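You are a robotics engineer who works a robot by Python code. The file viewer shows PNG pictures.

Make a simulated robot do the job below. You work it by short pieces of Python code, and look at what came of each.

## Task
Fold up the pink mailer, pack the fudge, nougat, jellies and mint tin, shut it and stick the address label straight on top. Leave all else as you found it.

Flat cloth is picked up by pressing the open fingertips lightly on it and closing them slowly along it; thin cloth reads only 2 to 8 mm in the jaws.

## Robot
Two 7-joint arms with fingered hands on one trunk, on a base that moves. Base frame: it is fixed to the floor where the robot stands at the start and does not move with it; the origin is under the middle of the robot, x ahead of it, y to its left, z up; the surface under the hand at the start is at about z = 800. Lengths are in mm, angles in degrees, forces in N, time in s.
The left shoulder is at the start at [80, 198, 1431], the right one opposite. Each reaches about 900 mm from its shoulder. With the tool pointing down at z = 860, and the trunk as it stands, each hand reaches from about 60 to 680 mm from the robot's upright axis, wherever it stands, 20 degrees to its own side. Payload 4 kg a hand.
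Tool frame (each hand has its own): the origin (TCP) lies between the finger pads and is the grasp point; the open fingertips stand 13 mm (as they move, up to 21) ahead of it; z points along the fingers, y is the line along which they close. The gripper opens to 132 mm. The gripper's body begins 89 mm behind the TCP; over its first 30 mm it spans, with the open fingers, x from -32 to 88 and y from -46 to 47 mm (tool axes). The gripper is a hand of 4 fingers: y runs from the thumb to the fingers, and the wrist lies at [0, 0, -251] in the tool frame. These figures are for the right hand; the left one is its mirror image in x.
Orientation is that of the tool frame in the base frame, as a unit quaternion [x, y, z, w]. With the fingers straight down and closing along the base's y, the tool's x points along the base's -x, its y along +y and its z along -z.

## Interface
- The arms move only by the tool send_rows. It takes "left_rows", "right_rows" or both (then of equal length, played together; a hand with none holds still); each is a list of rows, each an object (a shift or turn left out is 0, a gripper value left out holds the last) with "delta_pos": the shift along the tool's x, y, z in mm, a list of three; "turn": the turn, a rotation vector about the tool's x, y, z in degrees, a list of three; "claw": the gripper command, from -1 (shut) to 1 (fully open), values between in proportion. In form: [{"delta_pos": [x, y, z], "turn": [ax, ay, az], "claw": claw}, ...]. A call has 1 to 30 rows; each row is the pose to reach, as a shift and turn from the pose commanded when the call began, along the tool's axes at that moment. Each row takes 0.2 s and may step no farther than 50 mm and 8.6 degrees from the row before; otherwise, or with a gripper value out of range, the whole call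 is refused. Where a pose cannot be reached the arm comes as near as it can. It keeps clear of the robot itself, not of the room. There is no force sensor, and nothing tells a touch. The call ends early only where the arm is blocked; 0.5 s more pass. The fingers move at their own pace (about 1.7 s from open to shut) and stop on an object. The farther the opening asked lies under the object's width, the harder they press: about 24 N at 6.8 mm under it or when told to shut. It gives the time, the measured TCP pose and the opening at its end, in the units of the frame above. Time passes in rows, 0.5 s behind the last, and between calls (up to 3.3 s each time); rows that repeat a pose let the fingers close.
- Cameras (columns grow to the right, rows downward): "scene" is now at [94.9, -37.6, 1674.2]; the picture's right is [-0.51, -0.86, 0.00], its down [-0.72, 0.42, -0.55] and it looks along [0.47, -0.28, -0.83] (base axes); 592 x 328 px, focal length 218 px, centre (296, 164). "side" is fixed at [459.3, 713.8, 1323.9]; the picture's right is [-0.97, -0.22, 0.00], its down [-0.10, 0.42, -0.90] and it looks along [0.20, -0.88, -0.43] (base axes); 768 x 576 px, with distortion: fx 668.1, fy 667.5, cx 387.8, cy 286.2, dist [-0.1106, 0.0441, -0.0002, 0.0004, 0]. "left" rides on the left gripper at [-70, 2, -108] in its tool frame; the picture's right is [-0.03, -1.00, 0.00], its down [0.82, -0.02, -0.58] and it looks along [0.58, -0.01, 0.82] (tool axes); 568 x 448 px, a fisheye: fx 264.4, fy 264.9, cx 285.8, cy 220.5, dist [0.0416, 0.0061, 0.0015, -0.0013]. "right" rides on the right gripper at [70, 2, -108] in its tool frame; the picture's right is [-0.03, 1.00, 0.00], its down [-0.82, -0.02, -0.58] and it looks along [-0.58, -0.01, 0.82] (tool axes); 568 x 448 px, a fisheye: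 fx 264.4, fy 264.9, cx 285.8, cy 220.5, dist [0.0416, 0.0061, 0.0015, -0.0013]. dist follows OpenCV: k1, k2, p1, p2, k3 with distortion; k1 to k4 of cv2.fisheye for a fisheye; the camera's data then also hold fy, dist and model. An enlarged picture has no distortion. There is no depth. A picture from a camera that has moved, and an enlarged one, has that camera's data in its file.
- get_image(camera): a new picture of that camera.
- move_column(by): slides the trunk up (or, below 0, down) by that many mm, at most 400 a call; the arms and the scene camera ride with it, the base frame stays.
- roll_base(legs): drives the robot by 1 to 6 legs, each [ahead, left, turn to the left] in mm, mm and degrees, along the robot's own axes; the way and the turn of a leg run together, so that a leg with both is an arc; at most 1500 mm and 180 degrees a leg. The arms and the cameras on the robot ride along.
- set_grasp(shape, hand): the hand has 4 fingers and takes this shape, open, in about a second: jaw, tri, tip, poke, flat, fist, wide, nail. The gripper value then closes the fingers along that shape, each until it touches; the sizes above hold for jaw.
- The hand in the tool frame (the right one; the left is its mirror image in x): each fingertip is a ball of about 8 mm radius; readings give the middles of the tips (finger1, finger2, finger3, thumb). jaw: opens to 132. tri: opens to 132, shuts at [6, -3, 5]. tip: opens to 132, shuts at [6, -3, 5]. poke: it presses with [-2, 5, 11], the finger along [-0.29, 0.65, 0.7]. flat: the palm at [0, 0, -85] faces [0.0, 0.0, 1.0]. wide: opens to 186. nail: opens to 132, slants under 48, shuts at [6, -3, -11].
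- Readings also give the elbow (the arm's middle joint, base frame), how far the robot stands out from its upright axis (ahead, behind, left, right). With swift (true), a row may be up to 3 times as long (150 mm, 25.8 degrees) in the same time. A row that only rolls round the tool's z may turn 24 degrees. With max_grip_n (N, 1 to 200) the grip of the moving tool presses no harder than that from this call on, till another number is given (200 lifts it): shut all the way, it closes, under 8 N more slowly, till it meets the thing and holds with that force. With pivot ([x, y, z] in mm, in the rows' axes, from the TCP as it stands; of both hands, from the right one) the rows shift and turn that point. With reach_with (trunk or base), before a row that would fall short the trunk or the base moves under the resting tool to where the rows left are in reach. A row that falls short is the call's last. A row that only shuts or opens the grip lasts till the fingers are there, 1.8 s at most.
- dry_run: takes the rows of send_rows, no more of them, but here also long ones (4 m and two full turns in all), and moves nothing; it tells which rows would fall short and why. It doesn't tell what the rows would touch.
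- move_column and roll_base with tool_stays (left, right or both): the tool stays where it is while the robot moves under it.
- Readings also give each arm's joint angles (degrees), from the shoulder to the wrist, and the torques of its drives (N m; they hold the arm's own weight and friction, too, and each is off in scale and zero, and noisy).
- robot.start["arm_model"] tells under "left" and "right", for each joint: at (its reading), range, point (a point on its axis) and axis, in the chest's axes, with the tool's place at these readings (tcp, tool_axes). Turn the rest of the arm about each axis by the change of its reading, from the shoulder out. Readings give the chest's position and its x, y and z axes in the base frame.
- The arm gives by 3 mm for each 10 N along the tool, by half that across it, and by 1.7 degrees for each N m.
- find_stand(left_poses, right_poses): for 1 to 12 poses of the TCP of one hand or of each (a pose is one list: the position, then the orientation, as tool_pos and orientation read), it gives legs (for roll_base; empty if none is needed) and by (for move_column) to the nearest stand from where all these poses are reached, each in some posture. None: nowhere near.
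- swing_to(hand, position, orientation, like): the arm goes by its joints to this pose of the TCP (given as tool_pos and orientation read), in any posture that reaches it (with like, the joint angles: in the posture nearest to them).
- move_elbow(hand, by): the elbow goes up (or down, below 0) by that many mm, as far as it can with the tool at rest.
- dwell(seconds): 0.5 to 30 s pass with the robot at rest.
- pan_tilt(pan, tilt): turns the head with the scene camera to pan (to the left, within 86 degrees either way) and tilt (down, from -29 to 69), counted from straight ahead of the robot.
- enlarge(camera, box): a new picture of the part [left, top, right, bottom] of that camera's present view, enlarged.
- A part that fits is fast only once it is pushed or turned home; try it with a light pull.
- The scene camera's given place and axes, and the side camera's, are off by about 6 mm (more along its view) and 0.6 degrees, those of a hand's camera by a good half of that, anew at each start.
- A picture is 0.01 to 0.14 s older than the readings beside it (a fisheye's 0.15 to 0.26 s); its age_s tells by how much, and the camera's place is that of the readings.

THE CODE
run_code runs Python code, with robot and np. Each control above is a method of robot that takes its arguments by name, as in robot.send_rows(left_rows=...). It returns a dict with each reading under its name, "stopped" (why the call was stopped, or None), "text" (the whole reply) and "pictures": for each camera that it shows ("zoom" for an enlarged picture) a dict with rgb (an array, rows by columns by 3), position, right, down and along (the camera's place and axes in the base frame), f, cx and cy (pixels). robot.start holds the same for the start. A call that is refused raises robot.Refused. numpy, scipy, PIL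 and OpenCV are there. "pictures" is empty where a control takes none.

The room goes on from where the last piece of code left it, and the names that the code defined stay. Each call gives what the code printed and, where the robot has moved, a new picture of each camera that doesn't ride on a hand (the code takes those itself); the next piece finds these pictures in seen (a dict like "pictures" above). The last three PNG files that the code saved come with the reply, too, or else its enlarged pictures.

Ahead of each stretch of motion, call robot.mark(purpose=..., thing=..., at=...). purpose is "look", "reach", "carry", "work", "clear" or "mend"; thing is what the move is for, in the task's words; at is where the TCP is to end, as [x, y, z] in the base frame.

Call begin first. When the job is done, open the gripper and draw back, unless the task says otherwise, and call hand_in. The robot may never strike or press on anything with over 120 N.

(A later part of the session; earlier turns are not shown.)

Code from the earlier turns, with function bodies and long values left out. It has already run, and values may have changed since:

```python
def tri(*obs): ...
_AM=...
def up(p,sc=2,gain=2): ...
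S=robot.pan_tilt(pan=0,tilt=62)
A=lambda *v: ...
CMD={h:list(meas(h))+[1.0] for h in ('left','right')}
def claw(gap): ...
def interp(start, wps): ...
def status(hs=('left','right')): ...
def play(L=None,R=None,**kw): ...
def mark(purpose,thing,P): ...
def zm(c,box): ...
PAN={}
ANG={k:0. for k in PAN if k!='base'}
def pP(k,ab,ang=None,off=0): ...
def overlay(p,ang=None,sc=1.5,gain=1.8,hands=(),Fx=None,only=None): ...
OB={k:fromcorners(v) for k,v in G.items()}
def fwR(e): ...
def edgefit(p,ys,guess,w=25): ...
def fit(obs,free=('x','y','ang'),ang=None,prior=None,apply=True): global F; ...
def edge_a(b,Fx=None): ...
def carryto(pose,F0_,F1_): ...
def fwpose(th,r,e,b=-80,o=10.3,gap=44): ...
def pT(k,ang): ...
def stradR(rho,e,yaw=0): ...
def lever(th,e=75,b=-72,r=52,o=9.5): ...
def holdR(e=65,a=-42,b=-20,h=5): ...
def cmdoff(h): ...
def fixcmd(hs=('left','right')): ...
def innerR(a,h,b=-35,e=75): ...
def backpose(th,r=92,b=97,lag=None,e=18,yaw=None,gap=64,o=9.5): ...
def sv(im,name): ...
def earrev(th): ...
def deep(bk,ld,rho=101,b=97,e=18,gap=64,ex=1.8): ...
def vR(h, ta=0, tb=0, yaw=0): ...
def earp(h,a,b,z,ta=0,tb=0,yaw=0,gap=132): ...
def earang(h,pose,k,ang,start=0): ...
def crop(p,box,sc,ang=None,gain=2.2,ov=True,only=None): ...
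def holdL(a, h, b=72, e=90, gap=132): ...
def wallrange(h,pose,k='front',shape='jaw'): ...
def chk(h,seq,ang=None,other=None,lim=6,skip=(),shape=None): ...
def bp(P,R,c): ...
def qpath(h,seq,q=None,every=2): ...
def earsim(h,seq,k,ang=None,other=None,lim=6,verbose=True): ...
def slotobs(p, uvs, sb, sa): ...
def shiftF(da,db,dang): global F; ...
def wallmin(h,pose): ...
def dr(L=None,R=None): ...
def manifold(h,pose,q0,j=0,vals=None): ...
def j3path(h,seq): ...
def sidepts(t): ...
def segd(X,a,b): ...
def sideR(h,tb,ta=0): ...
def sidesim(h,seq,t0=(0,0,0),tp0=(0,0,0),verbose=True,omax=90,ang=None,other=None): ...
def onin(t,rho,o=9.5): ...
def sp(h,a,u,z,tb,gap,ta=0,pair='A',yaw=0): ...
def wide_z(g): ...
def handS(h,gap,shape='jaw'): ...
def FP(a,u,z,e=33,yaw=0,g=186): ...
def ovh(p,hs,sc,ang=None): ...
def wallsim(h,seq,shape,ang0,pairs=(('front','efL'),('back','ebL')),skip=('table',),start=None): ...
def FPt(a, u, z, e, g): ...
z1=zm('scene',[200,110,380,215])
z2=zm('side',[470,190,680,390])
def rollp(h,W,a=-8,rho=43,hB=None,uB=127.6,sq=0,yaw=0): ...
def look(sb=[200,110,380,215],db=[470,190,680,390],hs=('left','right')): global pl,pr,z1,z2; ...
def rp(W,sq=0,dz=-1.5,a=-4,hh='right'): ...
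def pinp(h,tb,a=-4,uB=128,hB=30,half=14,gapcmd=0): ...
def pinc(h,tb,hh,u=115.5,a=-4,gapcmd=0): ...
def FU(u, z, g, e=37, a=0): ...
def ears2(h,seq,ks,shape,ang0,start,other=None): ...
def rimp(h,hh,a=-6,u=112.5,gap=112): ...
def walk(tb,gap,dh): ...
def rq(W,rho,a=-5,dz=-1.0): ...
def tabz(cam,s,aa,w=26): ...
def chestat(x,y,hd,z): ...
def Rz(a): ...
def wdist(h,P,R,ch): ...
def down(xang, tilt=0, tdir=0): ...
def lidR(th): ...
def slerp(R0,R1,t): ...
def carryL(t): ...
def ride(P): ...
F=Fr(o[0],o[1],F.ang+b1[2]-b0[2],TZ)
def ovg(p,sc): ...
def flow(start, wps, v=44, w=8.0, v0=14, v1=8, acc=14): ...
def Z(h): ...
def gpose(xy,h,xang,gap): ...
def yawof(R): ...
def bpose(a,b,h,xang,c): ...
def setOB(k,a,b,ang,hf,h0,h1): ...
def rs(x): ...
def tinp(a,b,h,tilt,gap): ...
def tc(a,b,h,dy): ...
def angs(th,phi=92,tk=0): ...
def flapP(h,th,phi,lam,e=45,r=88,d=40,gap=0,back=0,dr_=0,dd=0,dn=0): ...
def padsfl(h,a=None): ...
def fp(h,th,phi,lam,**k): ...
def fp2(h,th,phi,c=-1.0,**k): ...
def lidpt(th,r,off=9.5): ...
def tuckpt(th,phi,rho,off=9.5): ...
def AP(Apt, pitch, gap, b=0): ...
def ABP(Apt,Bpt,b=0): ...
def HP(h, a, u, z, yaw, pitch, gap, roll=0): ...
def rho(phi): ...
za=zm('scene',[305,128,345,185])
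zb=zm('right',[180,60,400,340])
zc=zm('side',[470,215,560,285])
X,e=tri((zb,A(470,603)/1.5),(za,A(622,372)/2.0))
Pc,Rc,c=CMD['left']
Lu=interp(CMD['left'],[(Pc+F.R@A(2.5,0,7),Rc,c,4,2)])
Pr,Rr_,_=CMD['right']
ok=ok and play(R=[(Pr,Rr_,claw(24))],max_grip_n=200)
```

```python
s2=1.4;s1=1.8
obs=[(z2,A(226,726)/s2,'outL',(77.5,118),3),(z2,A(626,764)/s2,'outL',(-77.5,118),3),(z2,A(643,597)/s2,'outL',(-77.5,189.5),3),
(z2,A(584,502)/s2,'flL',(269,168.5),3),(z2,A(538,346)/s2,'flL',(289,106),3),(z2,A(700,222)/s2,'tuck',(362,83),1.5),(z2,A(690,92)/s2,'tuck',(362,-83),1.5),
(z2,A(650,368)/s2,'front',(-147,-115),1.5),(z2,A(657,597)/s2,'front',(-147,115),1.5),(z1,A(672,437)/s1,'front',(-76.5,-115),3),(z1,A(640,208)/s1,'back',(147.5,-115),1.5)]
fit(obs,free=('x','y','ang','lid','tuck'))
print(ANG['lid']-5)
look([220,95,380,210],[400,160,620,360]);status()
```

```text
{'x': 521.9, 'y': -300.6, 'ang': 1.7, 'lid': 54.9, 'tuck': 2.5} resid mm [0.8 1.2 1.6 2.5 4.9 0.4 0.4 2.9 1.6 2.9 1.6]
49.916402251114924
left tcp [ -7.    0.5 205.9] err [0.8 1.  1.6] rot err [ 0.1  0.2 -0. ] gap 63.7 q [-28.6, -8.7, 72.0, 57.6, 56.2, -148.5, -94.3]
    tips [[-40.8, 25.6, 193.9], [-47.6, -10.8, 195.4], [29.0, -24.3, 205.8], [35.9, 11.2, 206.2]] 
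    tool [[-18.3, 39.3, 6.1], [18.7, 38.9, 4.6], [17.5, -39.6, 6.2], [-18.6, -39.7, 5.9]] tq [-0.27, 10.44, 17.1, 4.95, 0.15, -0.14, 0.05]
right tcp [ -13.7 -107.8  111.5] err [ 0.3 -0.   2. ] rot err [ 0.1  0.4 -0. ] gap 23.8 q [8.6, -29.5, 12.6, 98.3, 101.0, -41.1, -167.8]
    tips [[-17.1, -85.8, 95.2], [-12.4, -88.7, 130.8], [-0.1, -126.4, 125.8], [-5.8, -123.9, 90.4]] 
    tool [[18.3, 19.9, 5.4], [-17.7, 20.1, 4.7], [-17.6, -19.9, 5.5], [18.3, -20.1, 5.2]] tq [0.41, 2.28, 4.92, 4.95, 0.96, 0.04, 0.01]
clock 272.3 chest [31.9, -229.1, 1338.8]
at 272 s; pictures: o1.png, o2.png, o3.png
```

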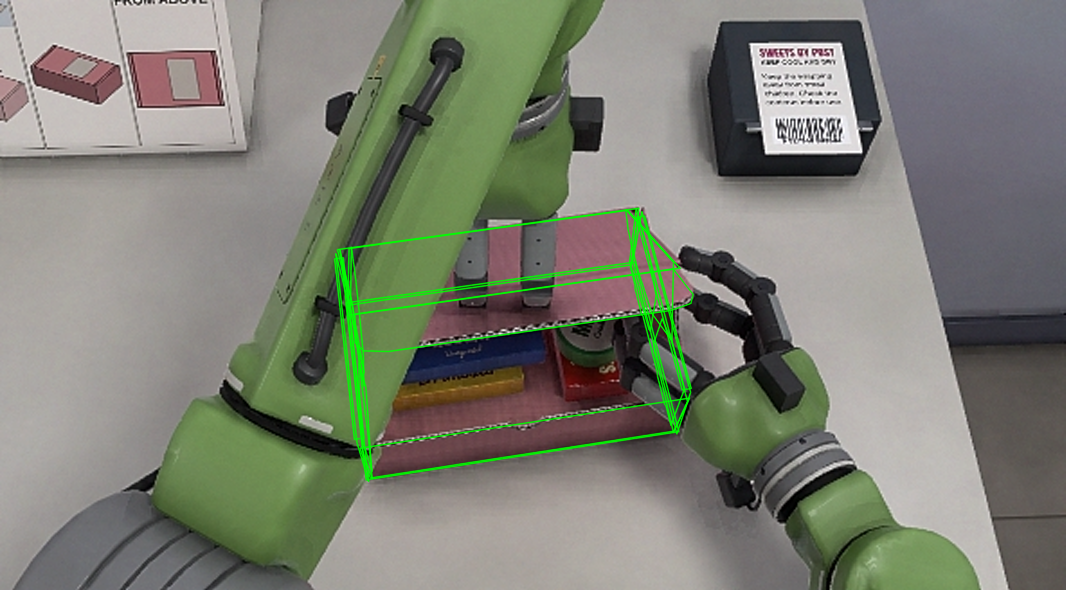

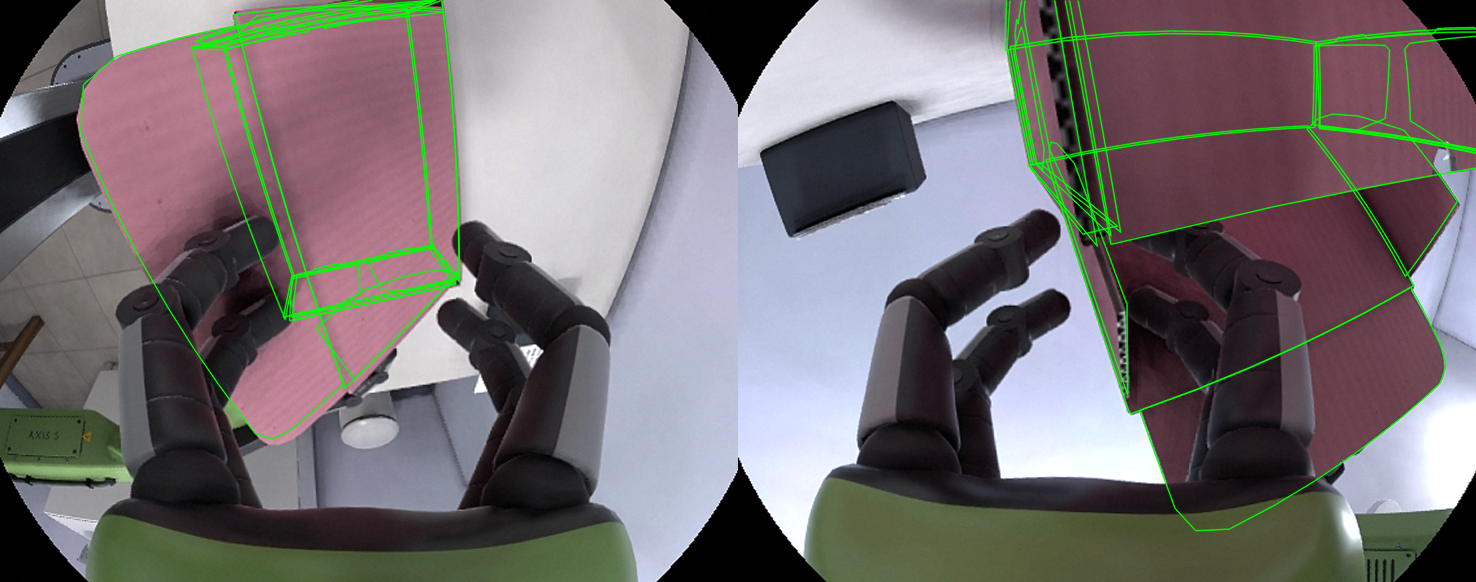

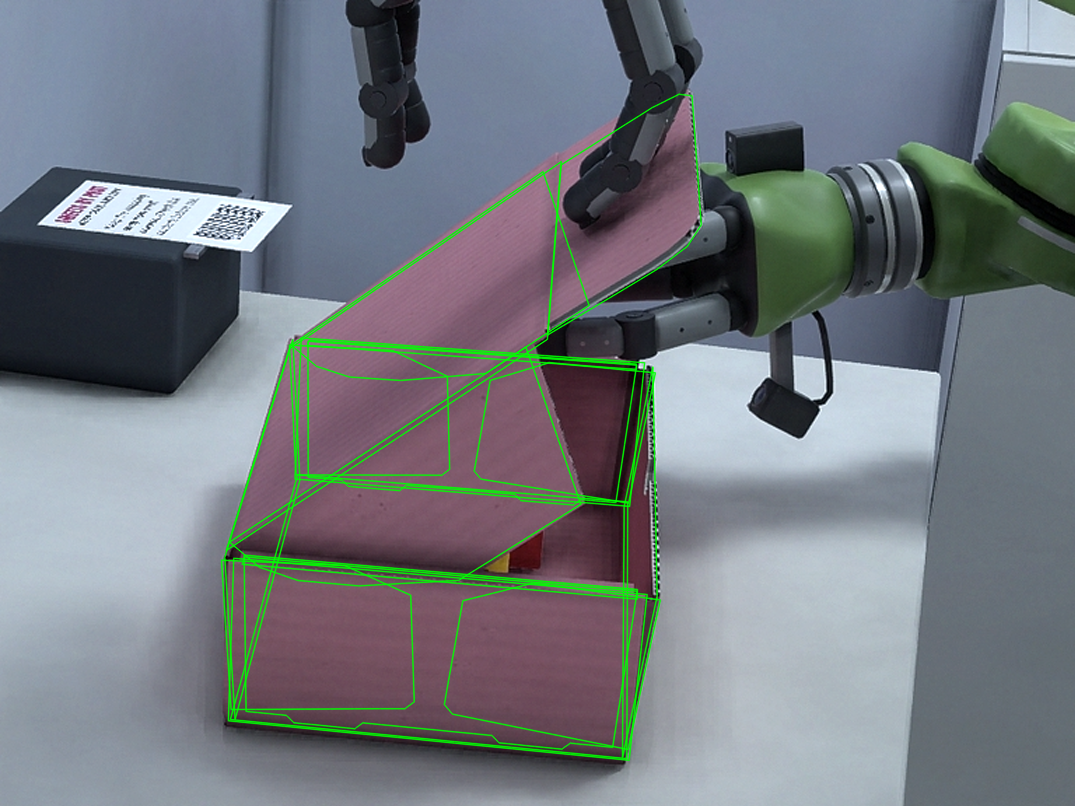

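```python
for h in ('left','right'):
    m=robot.start['arm_model'][h]
    print(h,[j['range'] for j in m['joints']] if 'joints' in m else m.keys())
print(OB)
for h in CMD: print(h,F.l(CMD[h][0]).round(1),(F.R.T@CMD[h][1]).round(2).tolist(),CMD[h][2])
```

```text
left dict_keys(['at', 'range', 'point', 'axis', 'slides', 'tcp', 'tool_axes'])
right dict_keys(['at', 'range', 'point', 'axis', 'slides', 'tcp', 'tool_axes'])
{'nougat': (array([ 540.8550298 , -271.53751074]), np.float64(81.01453447625174), array([59.5, 17. ]), 826.7, 846.2), 'jellies': (array([ 527.21801942, -367.38385625]), np.float64(-8.985465523748259), array([42., 25.]), 802.5, 828.4), 'fudge': (array([ 542.75454897, -262.72605076]), np.float64(81.01453447625174), array([49.5, 27. ]), 802.5, 826.7), 'tin': (array([ 527.18678264, -367.58140185]), np.float64(-8.985465523748259), array([24., 24.]), 828.4, 850.0), 'disp': (array([ 723. , -569.5]), -7.4, array([56., 60.]), 799.5, 874.5), 'label': (array([ 694.37899756, -565.34256235]), -7.6, array([57., 38.]), 873.5, 875)}
left [ -7.9  -0.5 204.3] [[-0.19, -0.97, 0.15], [-0.98, 0.19, -0.03], [0.0, -0.16, -0.99]] -0.030303030303030276
right [ -14.  -107.7  109.5] [[-0.14, -0.29, 0.95], [0.08, 0.95, 0.3], [-0.99, 0.12, -0.11]] -0.6363636363636364
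at 272 s; pictures: none, as the robot has not moved
```

```python
print(_AM['left'][5].tolist(),_AM['right'][5].tolist())
for k in ('nougat','jellies','fudge','tin'): OB.pop(k,None)
h='right'
keys=[HP(h,-30,108,114,33,13,26,roll=-6),HP(h,-53,112,124,41,22,28,roll=-8),HP(h,-66,134,140,50,33,36,roll=-10),
      HP(h,-52,172,138,40,55,80,roll=-12)]
e1=sp(h,-12,123,104,12,112,ta=-8);e2=sp(h,-4,117.5,86,8,112,ta=-3)
SR=flow(CMD[h],keys+[e1,e2],v=30,v0=8,v1=8)
print(len(SR));chk(h,SR,other=tuple(CMD['left']),lim=6)
qpath(h,SR,every=1);print(dr(R=SR))
for p in SR: print(F.l(p[0]).round(),F.l(p[0]-251*p[1][:,2]).round(),round((p[2]+1)*66))
for pit in (0,4,8):
    for b in (0,-25):
        p=AP(tuckpt(50,2.5,57),pit,120,b);print(pit,b,end=' ');qpath('left',interp(CMD['left'],[p+(10,)]))
```

```text
[[-107.0, 107.0], [-66.0, 124.0], [-26.0, 95.0], [2.0, 147.0], [-164.0, 164.0], [-164.0, 164.0], [-172.0, 172.0]] [[-107.0, 107.0], [-66.0, 124.0], [-26.0, 95.0], [2.0, 147.0], [-164.0, 164.0], [-164.0, 164.0], [-172.0, 172.0]]
15
13 [  -8. -186.   91.] {'flR': (5.3, '+tip')}
14 [  -4. -182.   82.] {'outR': (4.1, '+tip'), 'rimR': (2.6, '+tip'), 'inR': (4.9, '+tip'), 'flR': (1.0, '+tip')}
right q min [   3.  -29.   14.   67.   60. -136. -163.] max [ 26.  -1.  45. 100.  99. -49. -49.] end [   3.   -1.   43.   67.   60. -136.  -49.] worst 0.0
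every row is in reach
[ -16. -108.  110.] [-248. -198.  145.] 24
[ -23. -108.  112.] [-241. -223.  159.] 25
[ -34. -108.  115.] [-234. -246.  179.] 26
[ -51. -111.  122.] [-231. -261.  211.] 28
[ -61. -120.  133.] [-219. -278.  247.] 32
[ -66. -135.  140.] [-201. -295.  278.] 37
[ -64. -148.  140.] [-195. -288.  302.] 51
[ -59. -162.  139.] [-182. -280.  324.] 65
[ -53. -171.  138.] [-164. -266.  342.] 79
[ -45. -176.  135.] [-143. -259.  351.] 86
[ -36. -181.  127.] [-119. -253.  353.] 94
[ -26. -184.  116.] [ -91. -247.  350.] 101
[ -16. -186.  104.] [ -63. -242.  344.] 108
[  -8. -186.   91.] [ -34. -231.  336.] 112
[  -4. -182.   82.] [ -17. -217.  330.] 112
0 0 left q min [ -28.   -5.   76.   37.   60. -154.  -87.] max [ -26.   -1.   79.   48.   65. -151.  -79.] end [ -26.   -1.   79.   37.   65. -154.  -79.] worst 0.0
0 -25 left q min [ -29.   -5.   73.   36.   58. -152.  -89.] max [ -29.    4.   75.   50.   64. -150.  -78.] end [ -29.    4.   75.   36.   64. -152.  -78.] worst 0.0
4 0 left q min [ -28.   -7.   75.   43.   58. -152.  -87.] max [ -28.   -4.   79.   51.   61. -150.  -80.] end [ -28.   -4.   79.   43.   61. -152.  -80.] worst 0.0
4 -25 left q min [ -30.   -6.   73.   41.   57. -151.  -89.] max [ -29.    0.   75.   52.   60. -149.  -79.] end [ -30.    0.   75.   41.   60. -151.  -79.] worst 0.0
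8 0 left q min [ -29.   -8.   73.   50.   56. -151.  -90.] max [ -29.   -7.   78.   55.   57. -149.  -81.] end [ -29.   -7.   78.   50.   57. -151.  -81.] worst 0.0
8 -25 left q min [ -32.   -7.   72.   47.   56. -150.  -91.] max [ -30.   -2.   75.   55.   56. -148.  -80.] end [ -32.   -2.   75.   47.   56. -150.  -80.] worst 0.0
at 272 s; pictures: scene, side
```

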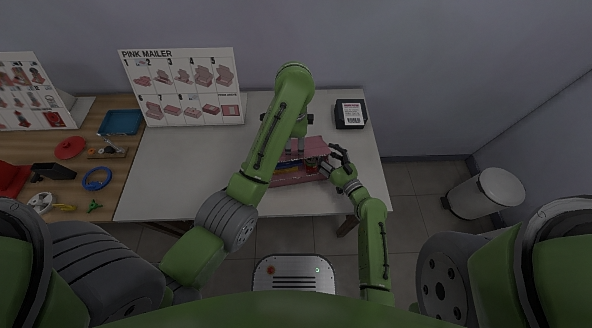

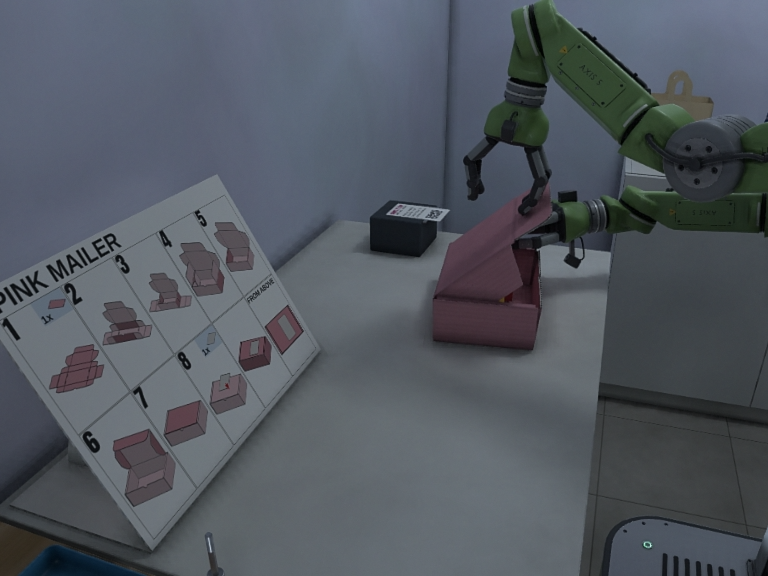

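```python
h='right'
e1=sp(h,-12,124,105,12,112,ta=-7);e2=sp(h,-4,118.5,87,8,112,ta=0)
SR=flow(CMD[h],keys+[e1,e2],v=30,v0=8,v1=8)
BL=-38
l1=AP(tuckpt(50,2.5,36,off=13),7,80,-10);l2=AP(tuckpt(50,2.5,50,off=12.5),2,106,-28);l3=AP(tuckpt(50,2.5,57,off=10.5),0,120,BL)
SL=flow(CMD['left'],[l1,l2,l3],v=9,v0=5,v1=4)
SL=[tuple(CMD['left'])]*(len(SR)-len(SL))+SL
print(len(SL),len(SR));chk('left',SL,other=SR,lim=4);chk('right',SR,other=SL,lim=4);print(dr(SL,SR))
```

```text
16 16
0 [ -8.  -0. 204.] {'tuck': (-0.8, '+tip')}
1 [ -8.  -0. 204.] {'tuck': (-0.8, '+tip')}
2 [ -8.  -0. 204.] {'tuck': (-0.8, '+tip')}
3 [ -8.  -0. 204.] {'tuck': (-0.8, '+tip')}
4 [ -8.  -0. 204.] {'tuck': (-0.8, '+tip')}
5 [ -8.  -0. 204.] {'tuck': (-0.8, '+tip')}
6 [ -8.  -0. 204.] {'tuck': (-0.8, '+tip')}
7 [ -8.  -0. 204.] {'tuck': (-0.8, '+tip')}
8 [ -8.  -0. 204.] {'tuck': (-0.8, '+tip')}
9 [ -8.  -0. 204.] {'tuck': (-0.8, '+tip')}
10 [ -8.  -0. 204.] {'tuck': (-0.8, '+tip')}
11 [ -7.  -6. 210.] {'tuck': (2.1, '+tip')}
12 [ -5. -14. 213.] {'tuck': (3.3, '+tip')}
13 [ -4. -22. 215.] {'tuck': (3.2, '+tip')}
14 [ -3. -30. 216.] {'tuck': (2.3, '+tip')}
15 [ -3. -38. 217.] {'tuck': (0.7, '+tip')}
15 [  -4. -183.   83.] {'flR': (2.0, '+tip')}
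every row is in reach
at 272 s; pictures: scene, side
```

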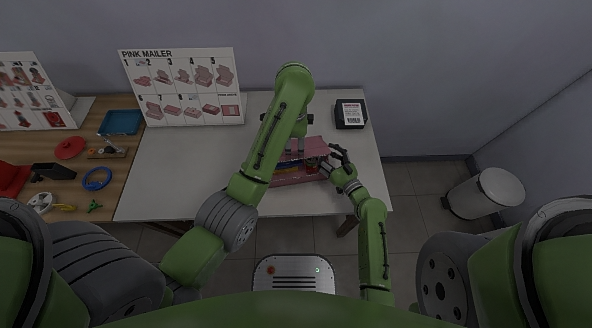

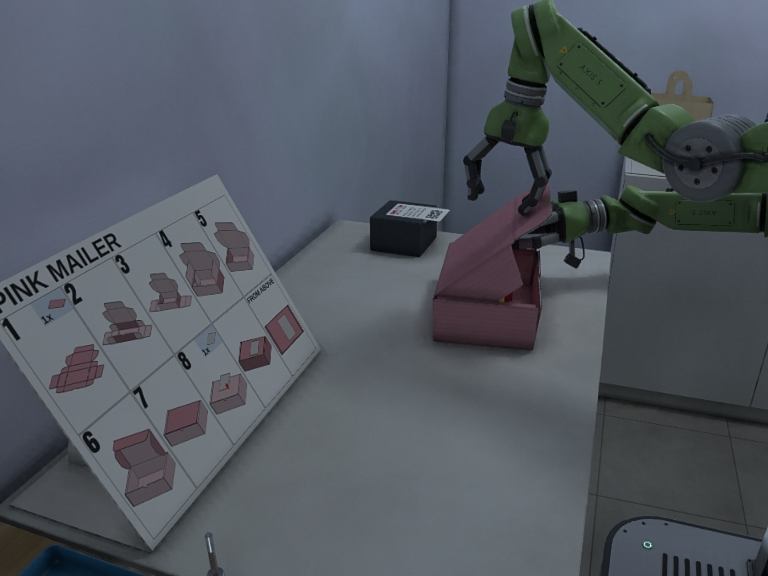

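```python
mark('reach','mailer (right rim, to steady it; tuck flap)',SR[-1][0])
ok=play(SL,SR);status();look([220,95,380,210],[400,160,620,360])
```

```text
NOTE ["left joints allow a turn about the tool's z of: [100.0, -260.0]", "right joints allow a turn about the tool's z of: [240.0, -140.0]"]
left tcp [ -3.6 -38.6 217.3] err [-0.5 -0.6  0.6] rot err [ 0.   0.3 -0.1] gap 116.8 q [-30.0, 5.5, 75.8, 31.6, 61.0, -148.8, -79.8]
    tips [[-71.4, -19.8, 212.5], [-73.4, -56.4, 212.3], [65.2, -56.5, 212.0], [65.8, -20.9, 212.0]] 
    tool [[-18.8, 67.8, 5.2], [17.8, 69.8, 5.4], [17.8, -68.8, 4.9], [-17.8, -69.4, 4.9]] tq [-0.23, 11.74, 17.49, 5.22, 0.21, -0.01, -0.04]
right tcp [  -5.5 -182.3   84.5] err [-1.5  0.2  1.5] rot err [0.2 0.3 0.1] gap 111.9 q [2.9, 1.7, 41.4, 64.9, 63.5, -141.5, -44.6]
    tips [[-23.1, -118.9, 88.2], [12.1, -117.9, 88.8], [13.0, -244.8, 68.4], [-23.1, -245.8, 69.5]] 
    tool [[17.6, 63.3, 5.4], [-17.6, 64.4, 4.8], [-18.5, -64.1, 7.0], [17.6, -64.9, 6.0]] tq [0.64, 14.21, 9.37, 4.55, 0.25, 0.14, -0.03]
clock 276.1 chest [33.3, -230.5, 1339.5]
at 276 s; pictures: scene, side, o1.png, o2.png, o3.png
```

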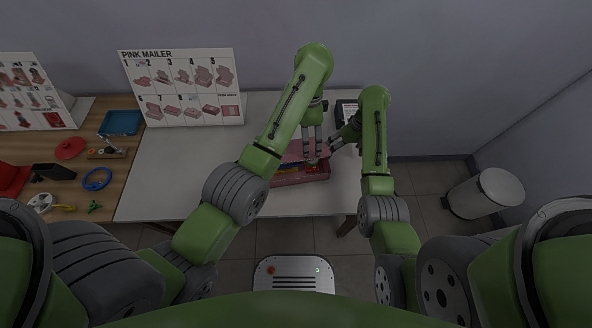

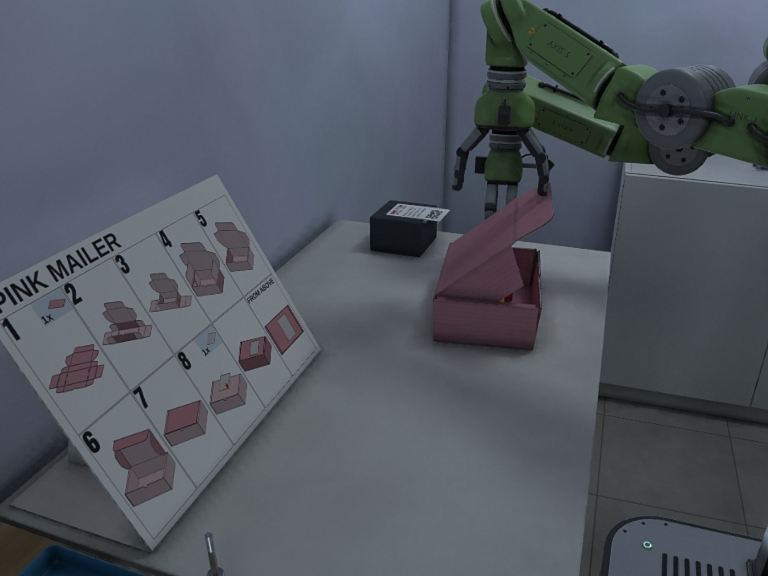

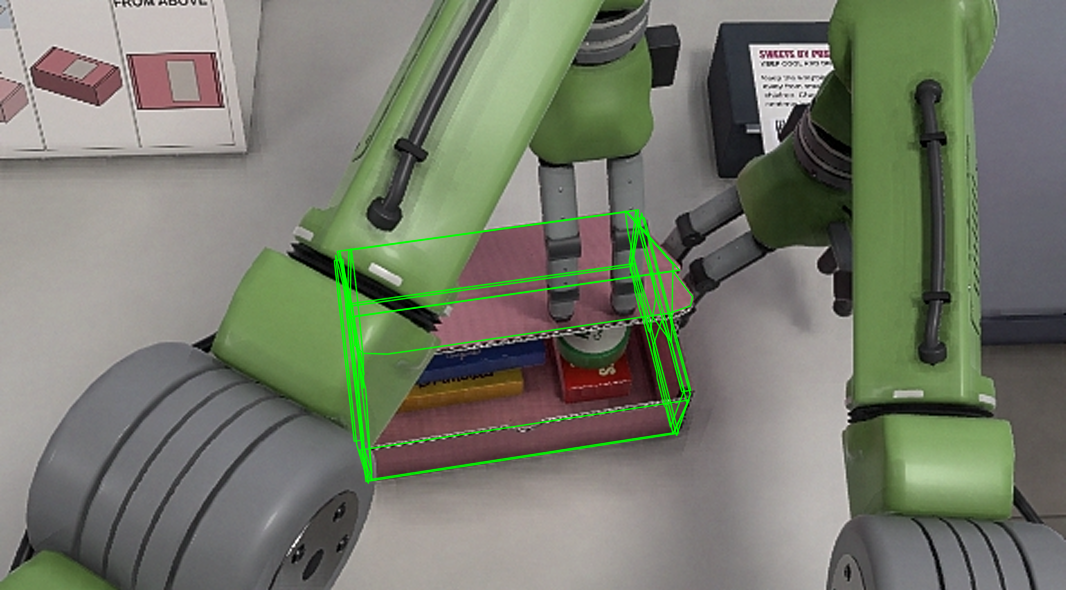

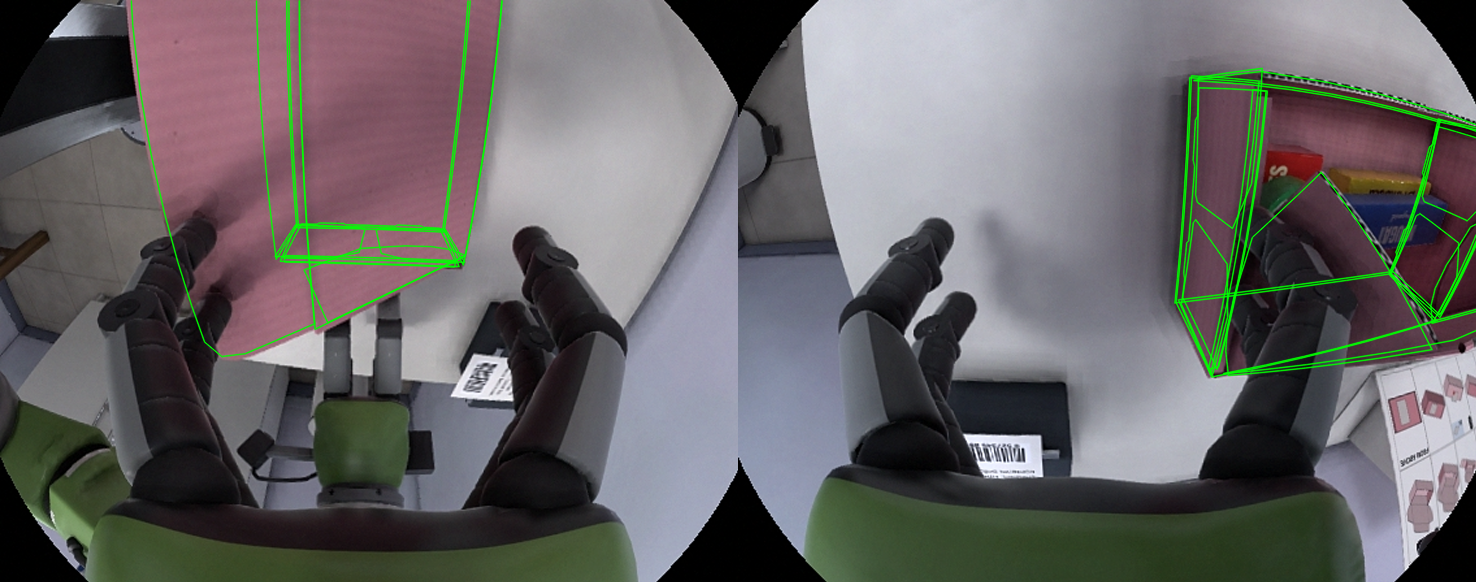

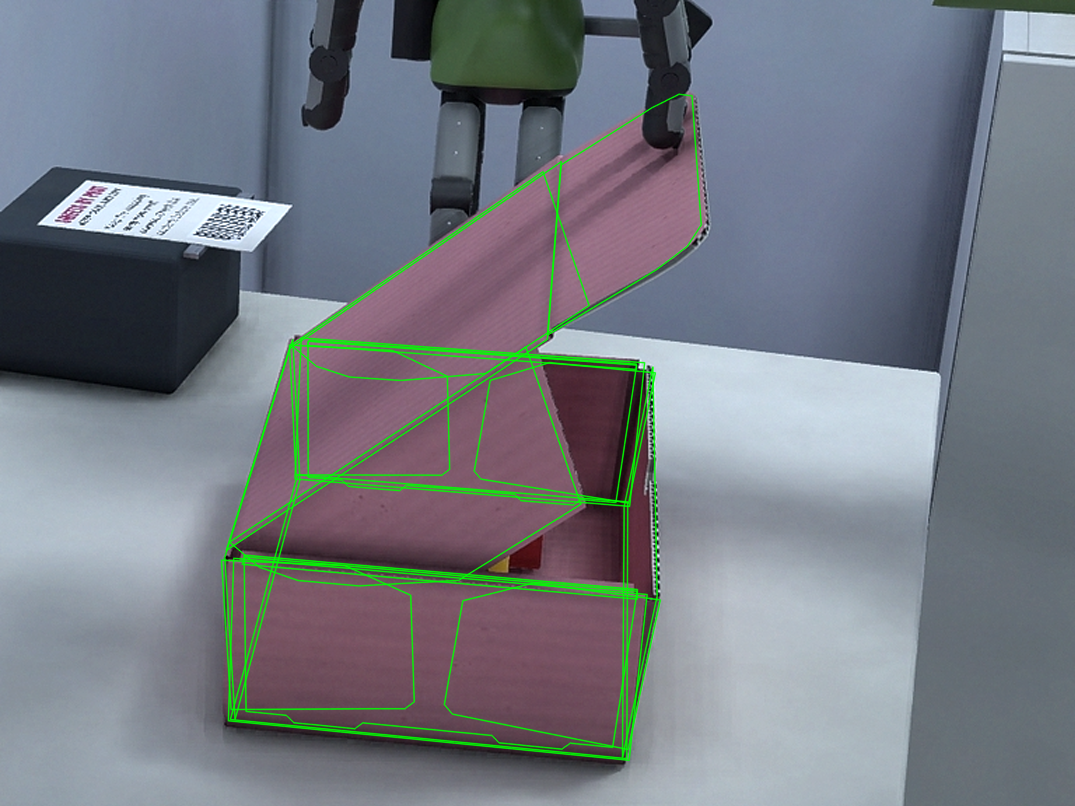

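```python
zr=zm('right',[330,40,480,300])
im=overlay(zr,sc=1.6,gain=2.6,only=['rimR','flR'])
tips=np.array(S['right_fingertips']) if 'right_fingertips' in S else None
print([k for k in S.keys()])
sv(np.hstack([up(zr,1.6,2.6),im]),'a.png')
print(pP('rimR',[(0,189.5),(0,196)],off=3).round(1),pP('outR',[(0,-189.5)],off=3).round(1),pP('inR',[(0,-196)],off=3).round(1),pP('rimR',[(0,-189.5),(0,-196)],off=3).round(1))
```

```text
['stopped', 'text', 'clock', 'left_tool_pos', 'left_orientation', 'left_finger_gap', 'left_shape', 'left_fingertips', 'left_joint angles', 'left_joint torques', 'left_elbow', 'right_tool_pos', 'right_orientation', 'right_finger_gap', 'right_shape', 'right_fingertips', 'right_joint angles', 'right_joint torques', 'right_elbow', "left joints allow a turn about the tool's z of", "right joints allow a turn about the tool's z of", 'trunk travel left (down, up)', 'robot x, y, heading', 'stands out', 'chest position', 'chest axes', 'head pan, tilt', 'pictures']
[[   0.  -497.    74.5]
 [   0.  -503.5   74.5]] [[   0.  -119.5   73. ]] [[   0. -110.   73.]] [[   0.  -118.    74.5]
 [   0.  -111.5   74.5]]
at 276 s; pictures: a.png
```

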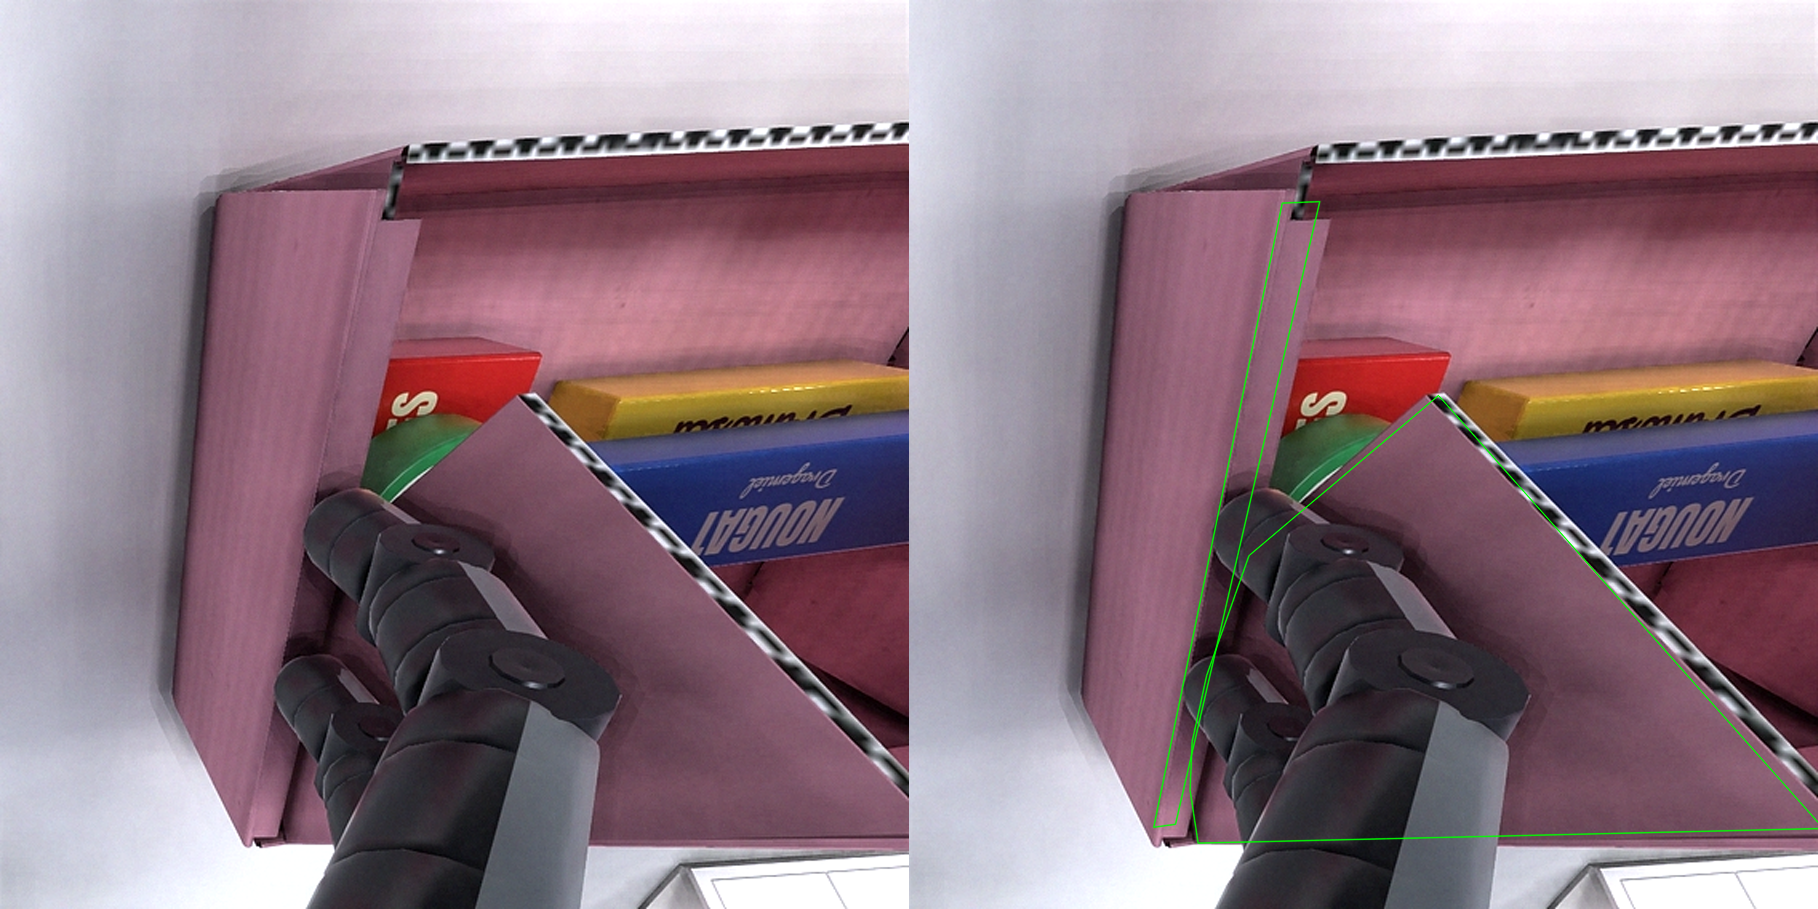

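```python
TQ0={h:np.array(S[h+'_joint torques']) for h in ('left','right')}
SR=interp(CMD['right'],[sp('right',-3,117.2,79,8,112)+(10,),sp('right',-3,117.2,71,8,112)+(4,)])
def rho(ph): return 57-0.13*(ph-2.5)
SL=[tuple(CMD['left'])]*2+[AP(tuckpt(50,ph,rho(ph)),0,120,BL) for ph in (5,10,17,24,31,38,45,51,55)]
mark('work','mailer (fold the tuck flap)',SL[-1][0])
ok=play(SL,SR);status();look([220,95,380,210],[400,160,620,360])
```

```text
NOTE ["left joints allow a turn about the tool's z of: [100.0, -270.0]", "right joints allow a turn about the tool's z of: [240.0, -130.0]"]
left tcp [-17.2 -37.3 171.1] err [-2.1  0.7  1.3] rot err [ 0.   0.5 -0.1] gap 120.0 q [-30.7, 1.5, 70.1, 38.1, 55.7, -142.0, -84.4]
    tips [[-86.6, -20.0, 166.7], [-84.0, -55.4, 166.6], [51.5, -55.2, 165.6], [51.3, -20.3, 165.9]] 
    tool [[-17.3, 69.3, 5.0], [18.1, 66.7, 5.1], [17.8, -68.8, 4.9], [-17.1, -68.6, 4.6]] tq [-0.35, 11.17, 17.0, 5.03, 0.0, -0.15, -0.03]
right tcp [  -2.5 -181.6   75.7] err [ 0.5 -0.4  8.7] rot err [ 2.  -0.2  0.6] gap 113.6 q [3.9, 3.1, 38.9, 64.3, 63.1, -138.6, -47.9]
    tips [[-20.9, -117.5, 81.7], [15.0, -116.3, 82.3], [16.7, -243.4, 57.8], [-19.7, -244.1, 58.6]] 
    tool [[17.7, 64.4, 5.2], [-18.2, 65.3, 4.9], [-18.5, -64.1, 7.0], [18.0, -64.3, 6.0]] tq [-0.14, 8.85, 5.0, 1.8, -1.41, -0.01, 0.37]
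clock 278.8 chest [30.4, -228.8, 1339.7]
at 279 s; pictures: scene, side, o1.png, o2.png, o3.png
```

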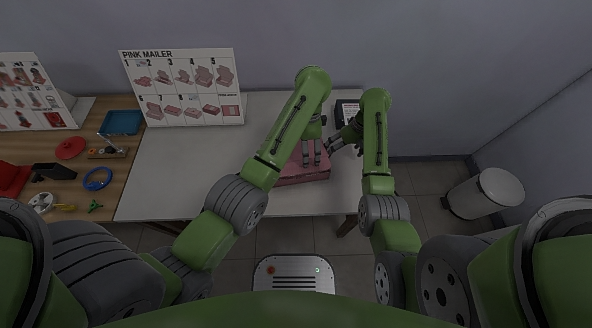

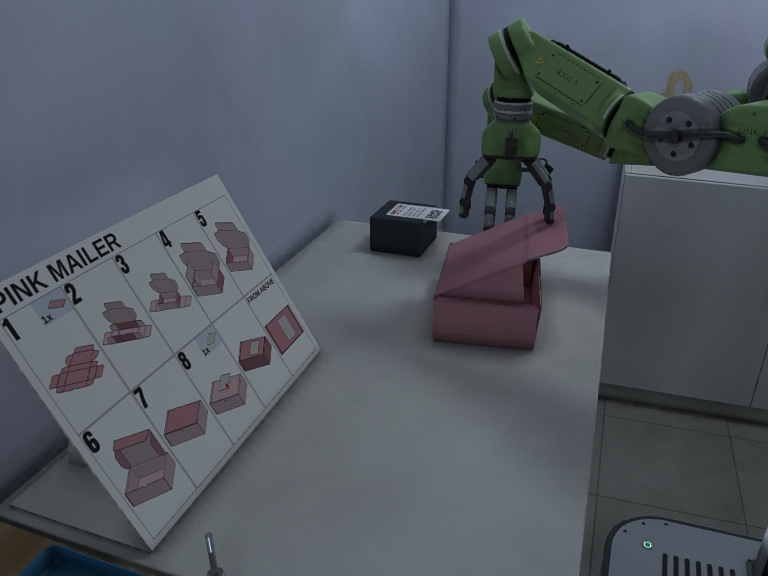

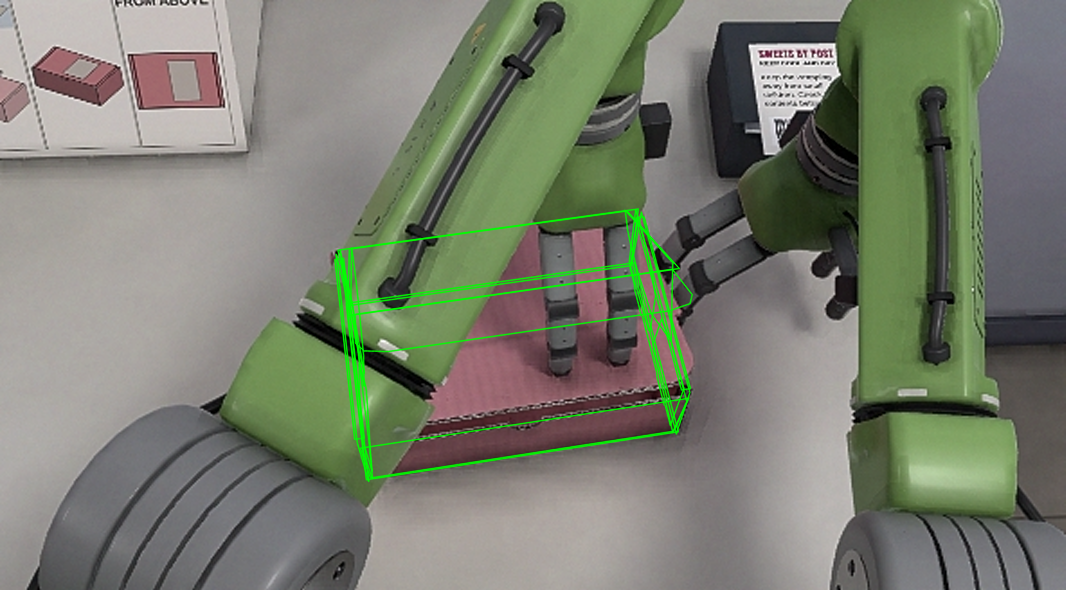

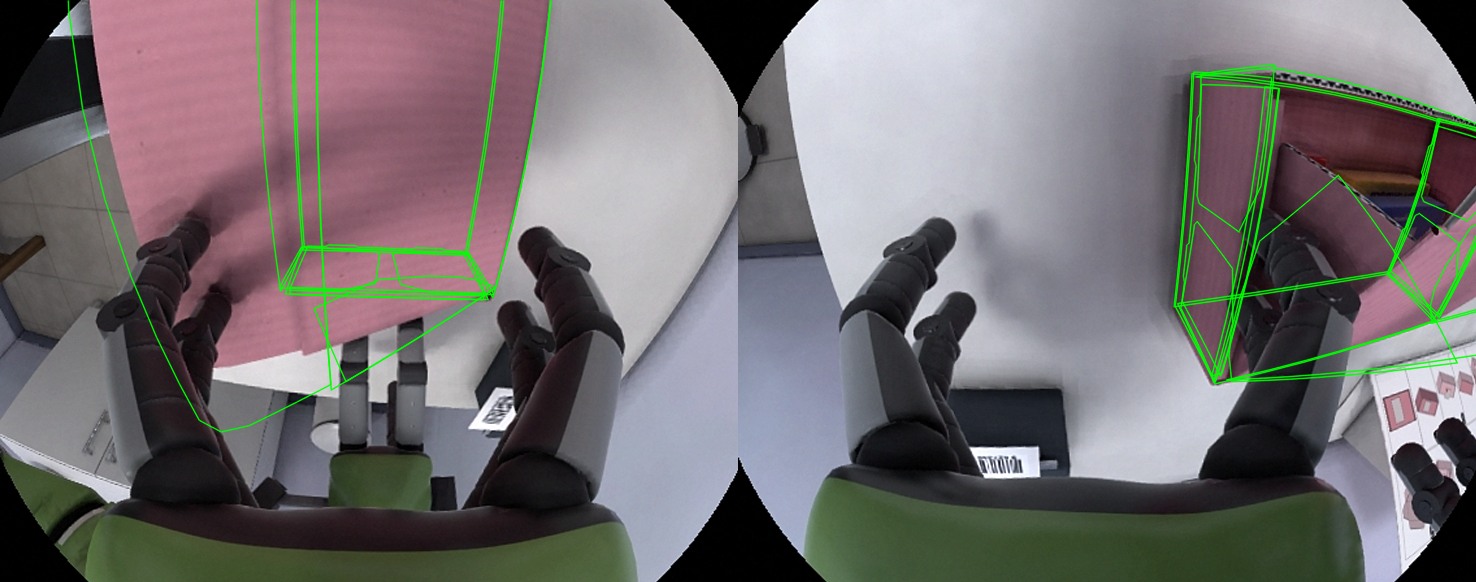

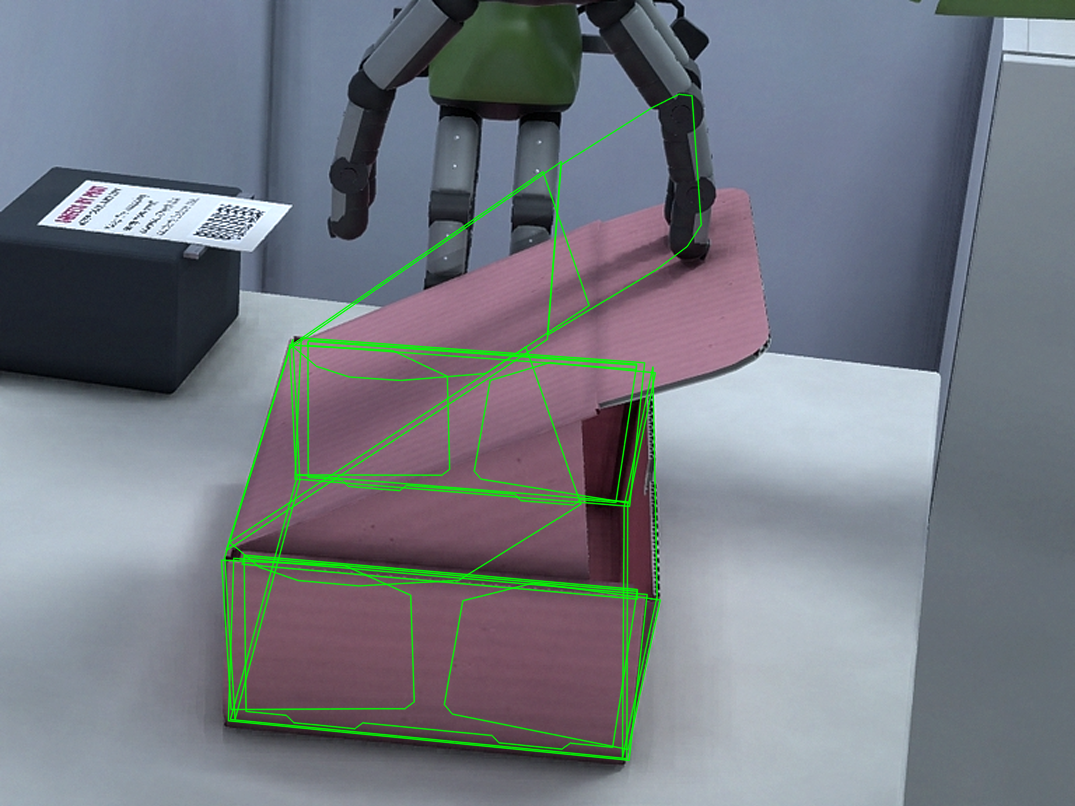

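```python
obs=[(z2,A(600,409)/s2,'lid',(297.5,106.5),3),(z2,A(598,221)/s2,'lid',(297.5,-106.5),3),(z2,A(771,338)/s2,'tuck',(362,83),1.5),(z2,A(750,192)/s2,'tuck',(362,-83),3),(z2,A(583,420)/s2,'flL',(289,106),3)]
fit(obs,free=('lid','tuck'))
print(ANG['lid']-5)
for h in ('left','right'): print(h,(np.array(S[h+'_joint torques'])-TQ0[h]).round(2))
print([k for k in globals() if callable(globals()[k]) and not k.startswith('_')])
look([220,95,380,210],[400,160,620,360])
```

```text
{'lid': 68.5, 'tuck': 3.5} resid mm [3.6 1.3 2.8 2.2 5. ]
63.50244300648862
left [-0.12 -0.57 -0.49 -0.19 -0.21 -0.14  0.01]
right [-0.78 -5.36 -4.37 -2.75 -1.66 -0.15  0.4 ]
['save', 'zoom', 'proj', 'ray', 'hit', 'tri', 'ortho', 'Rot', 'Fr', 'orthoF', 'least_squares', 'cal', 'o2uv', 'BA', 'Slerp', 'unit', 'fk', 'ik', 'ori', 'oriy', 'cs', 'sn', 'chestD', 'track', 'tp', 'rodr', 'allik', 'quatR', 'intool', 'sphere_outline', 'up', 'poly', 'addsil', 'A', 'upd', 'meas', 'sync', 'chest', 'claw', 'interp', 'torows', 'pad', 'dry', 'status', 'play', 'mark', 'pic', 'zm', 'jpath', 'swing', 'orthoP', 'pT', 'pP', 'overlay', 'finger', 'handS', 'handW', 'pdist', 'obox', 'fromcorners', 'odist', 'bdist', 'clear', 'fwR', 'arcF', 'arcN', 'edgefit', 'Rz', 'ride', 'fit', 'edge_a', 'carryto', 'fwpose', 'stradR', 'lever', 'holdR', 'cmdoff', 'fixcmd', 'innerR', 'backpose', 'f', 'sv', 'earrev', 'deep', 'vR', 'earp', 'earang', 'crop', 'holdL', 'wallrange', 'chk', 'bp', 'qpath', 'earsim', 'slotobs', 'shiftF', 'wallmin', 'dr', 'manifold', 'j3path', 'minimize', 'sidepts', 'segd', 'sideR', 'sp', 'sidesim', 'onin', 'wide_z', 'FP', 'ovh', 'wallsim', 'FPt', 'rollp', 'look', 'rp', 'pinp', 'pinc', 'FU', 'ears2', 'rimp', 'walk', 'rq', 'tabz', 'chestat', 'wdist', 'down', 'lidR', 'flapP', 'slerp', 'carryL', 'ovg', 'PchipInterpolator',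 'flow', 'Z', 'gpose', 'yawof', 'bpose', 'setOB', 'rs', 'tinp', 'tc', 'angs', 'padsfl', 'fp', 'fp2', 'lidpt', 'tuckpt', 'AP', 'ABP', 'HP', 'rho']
at 279 s; pictures: o1.png, o2.png, o3.png
```

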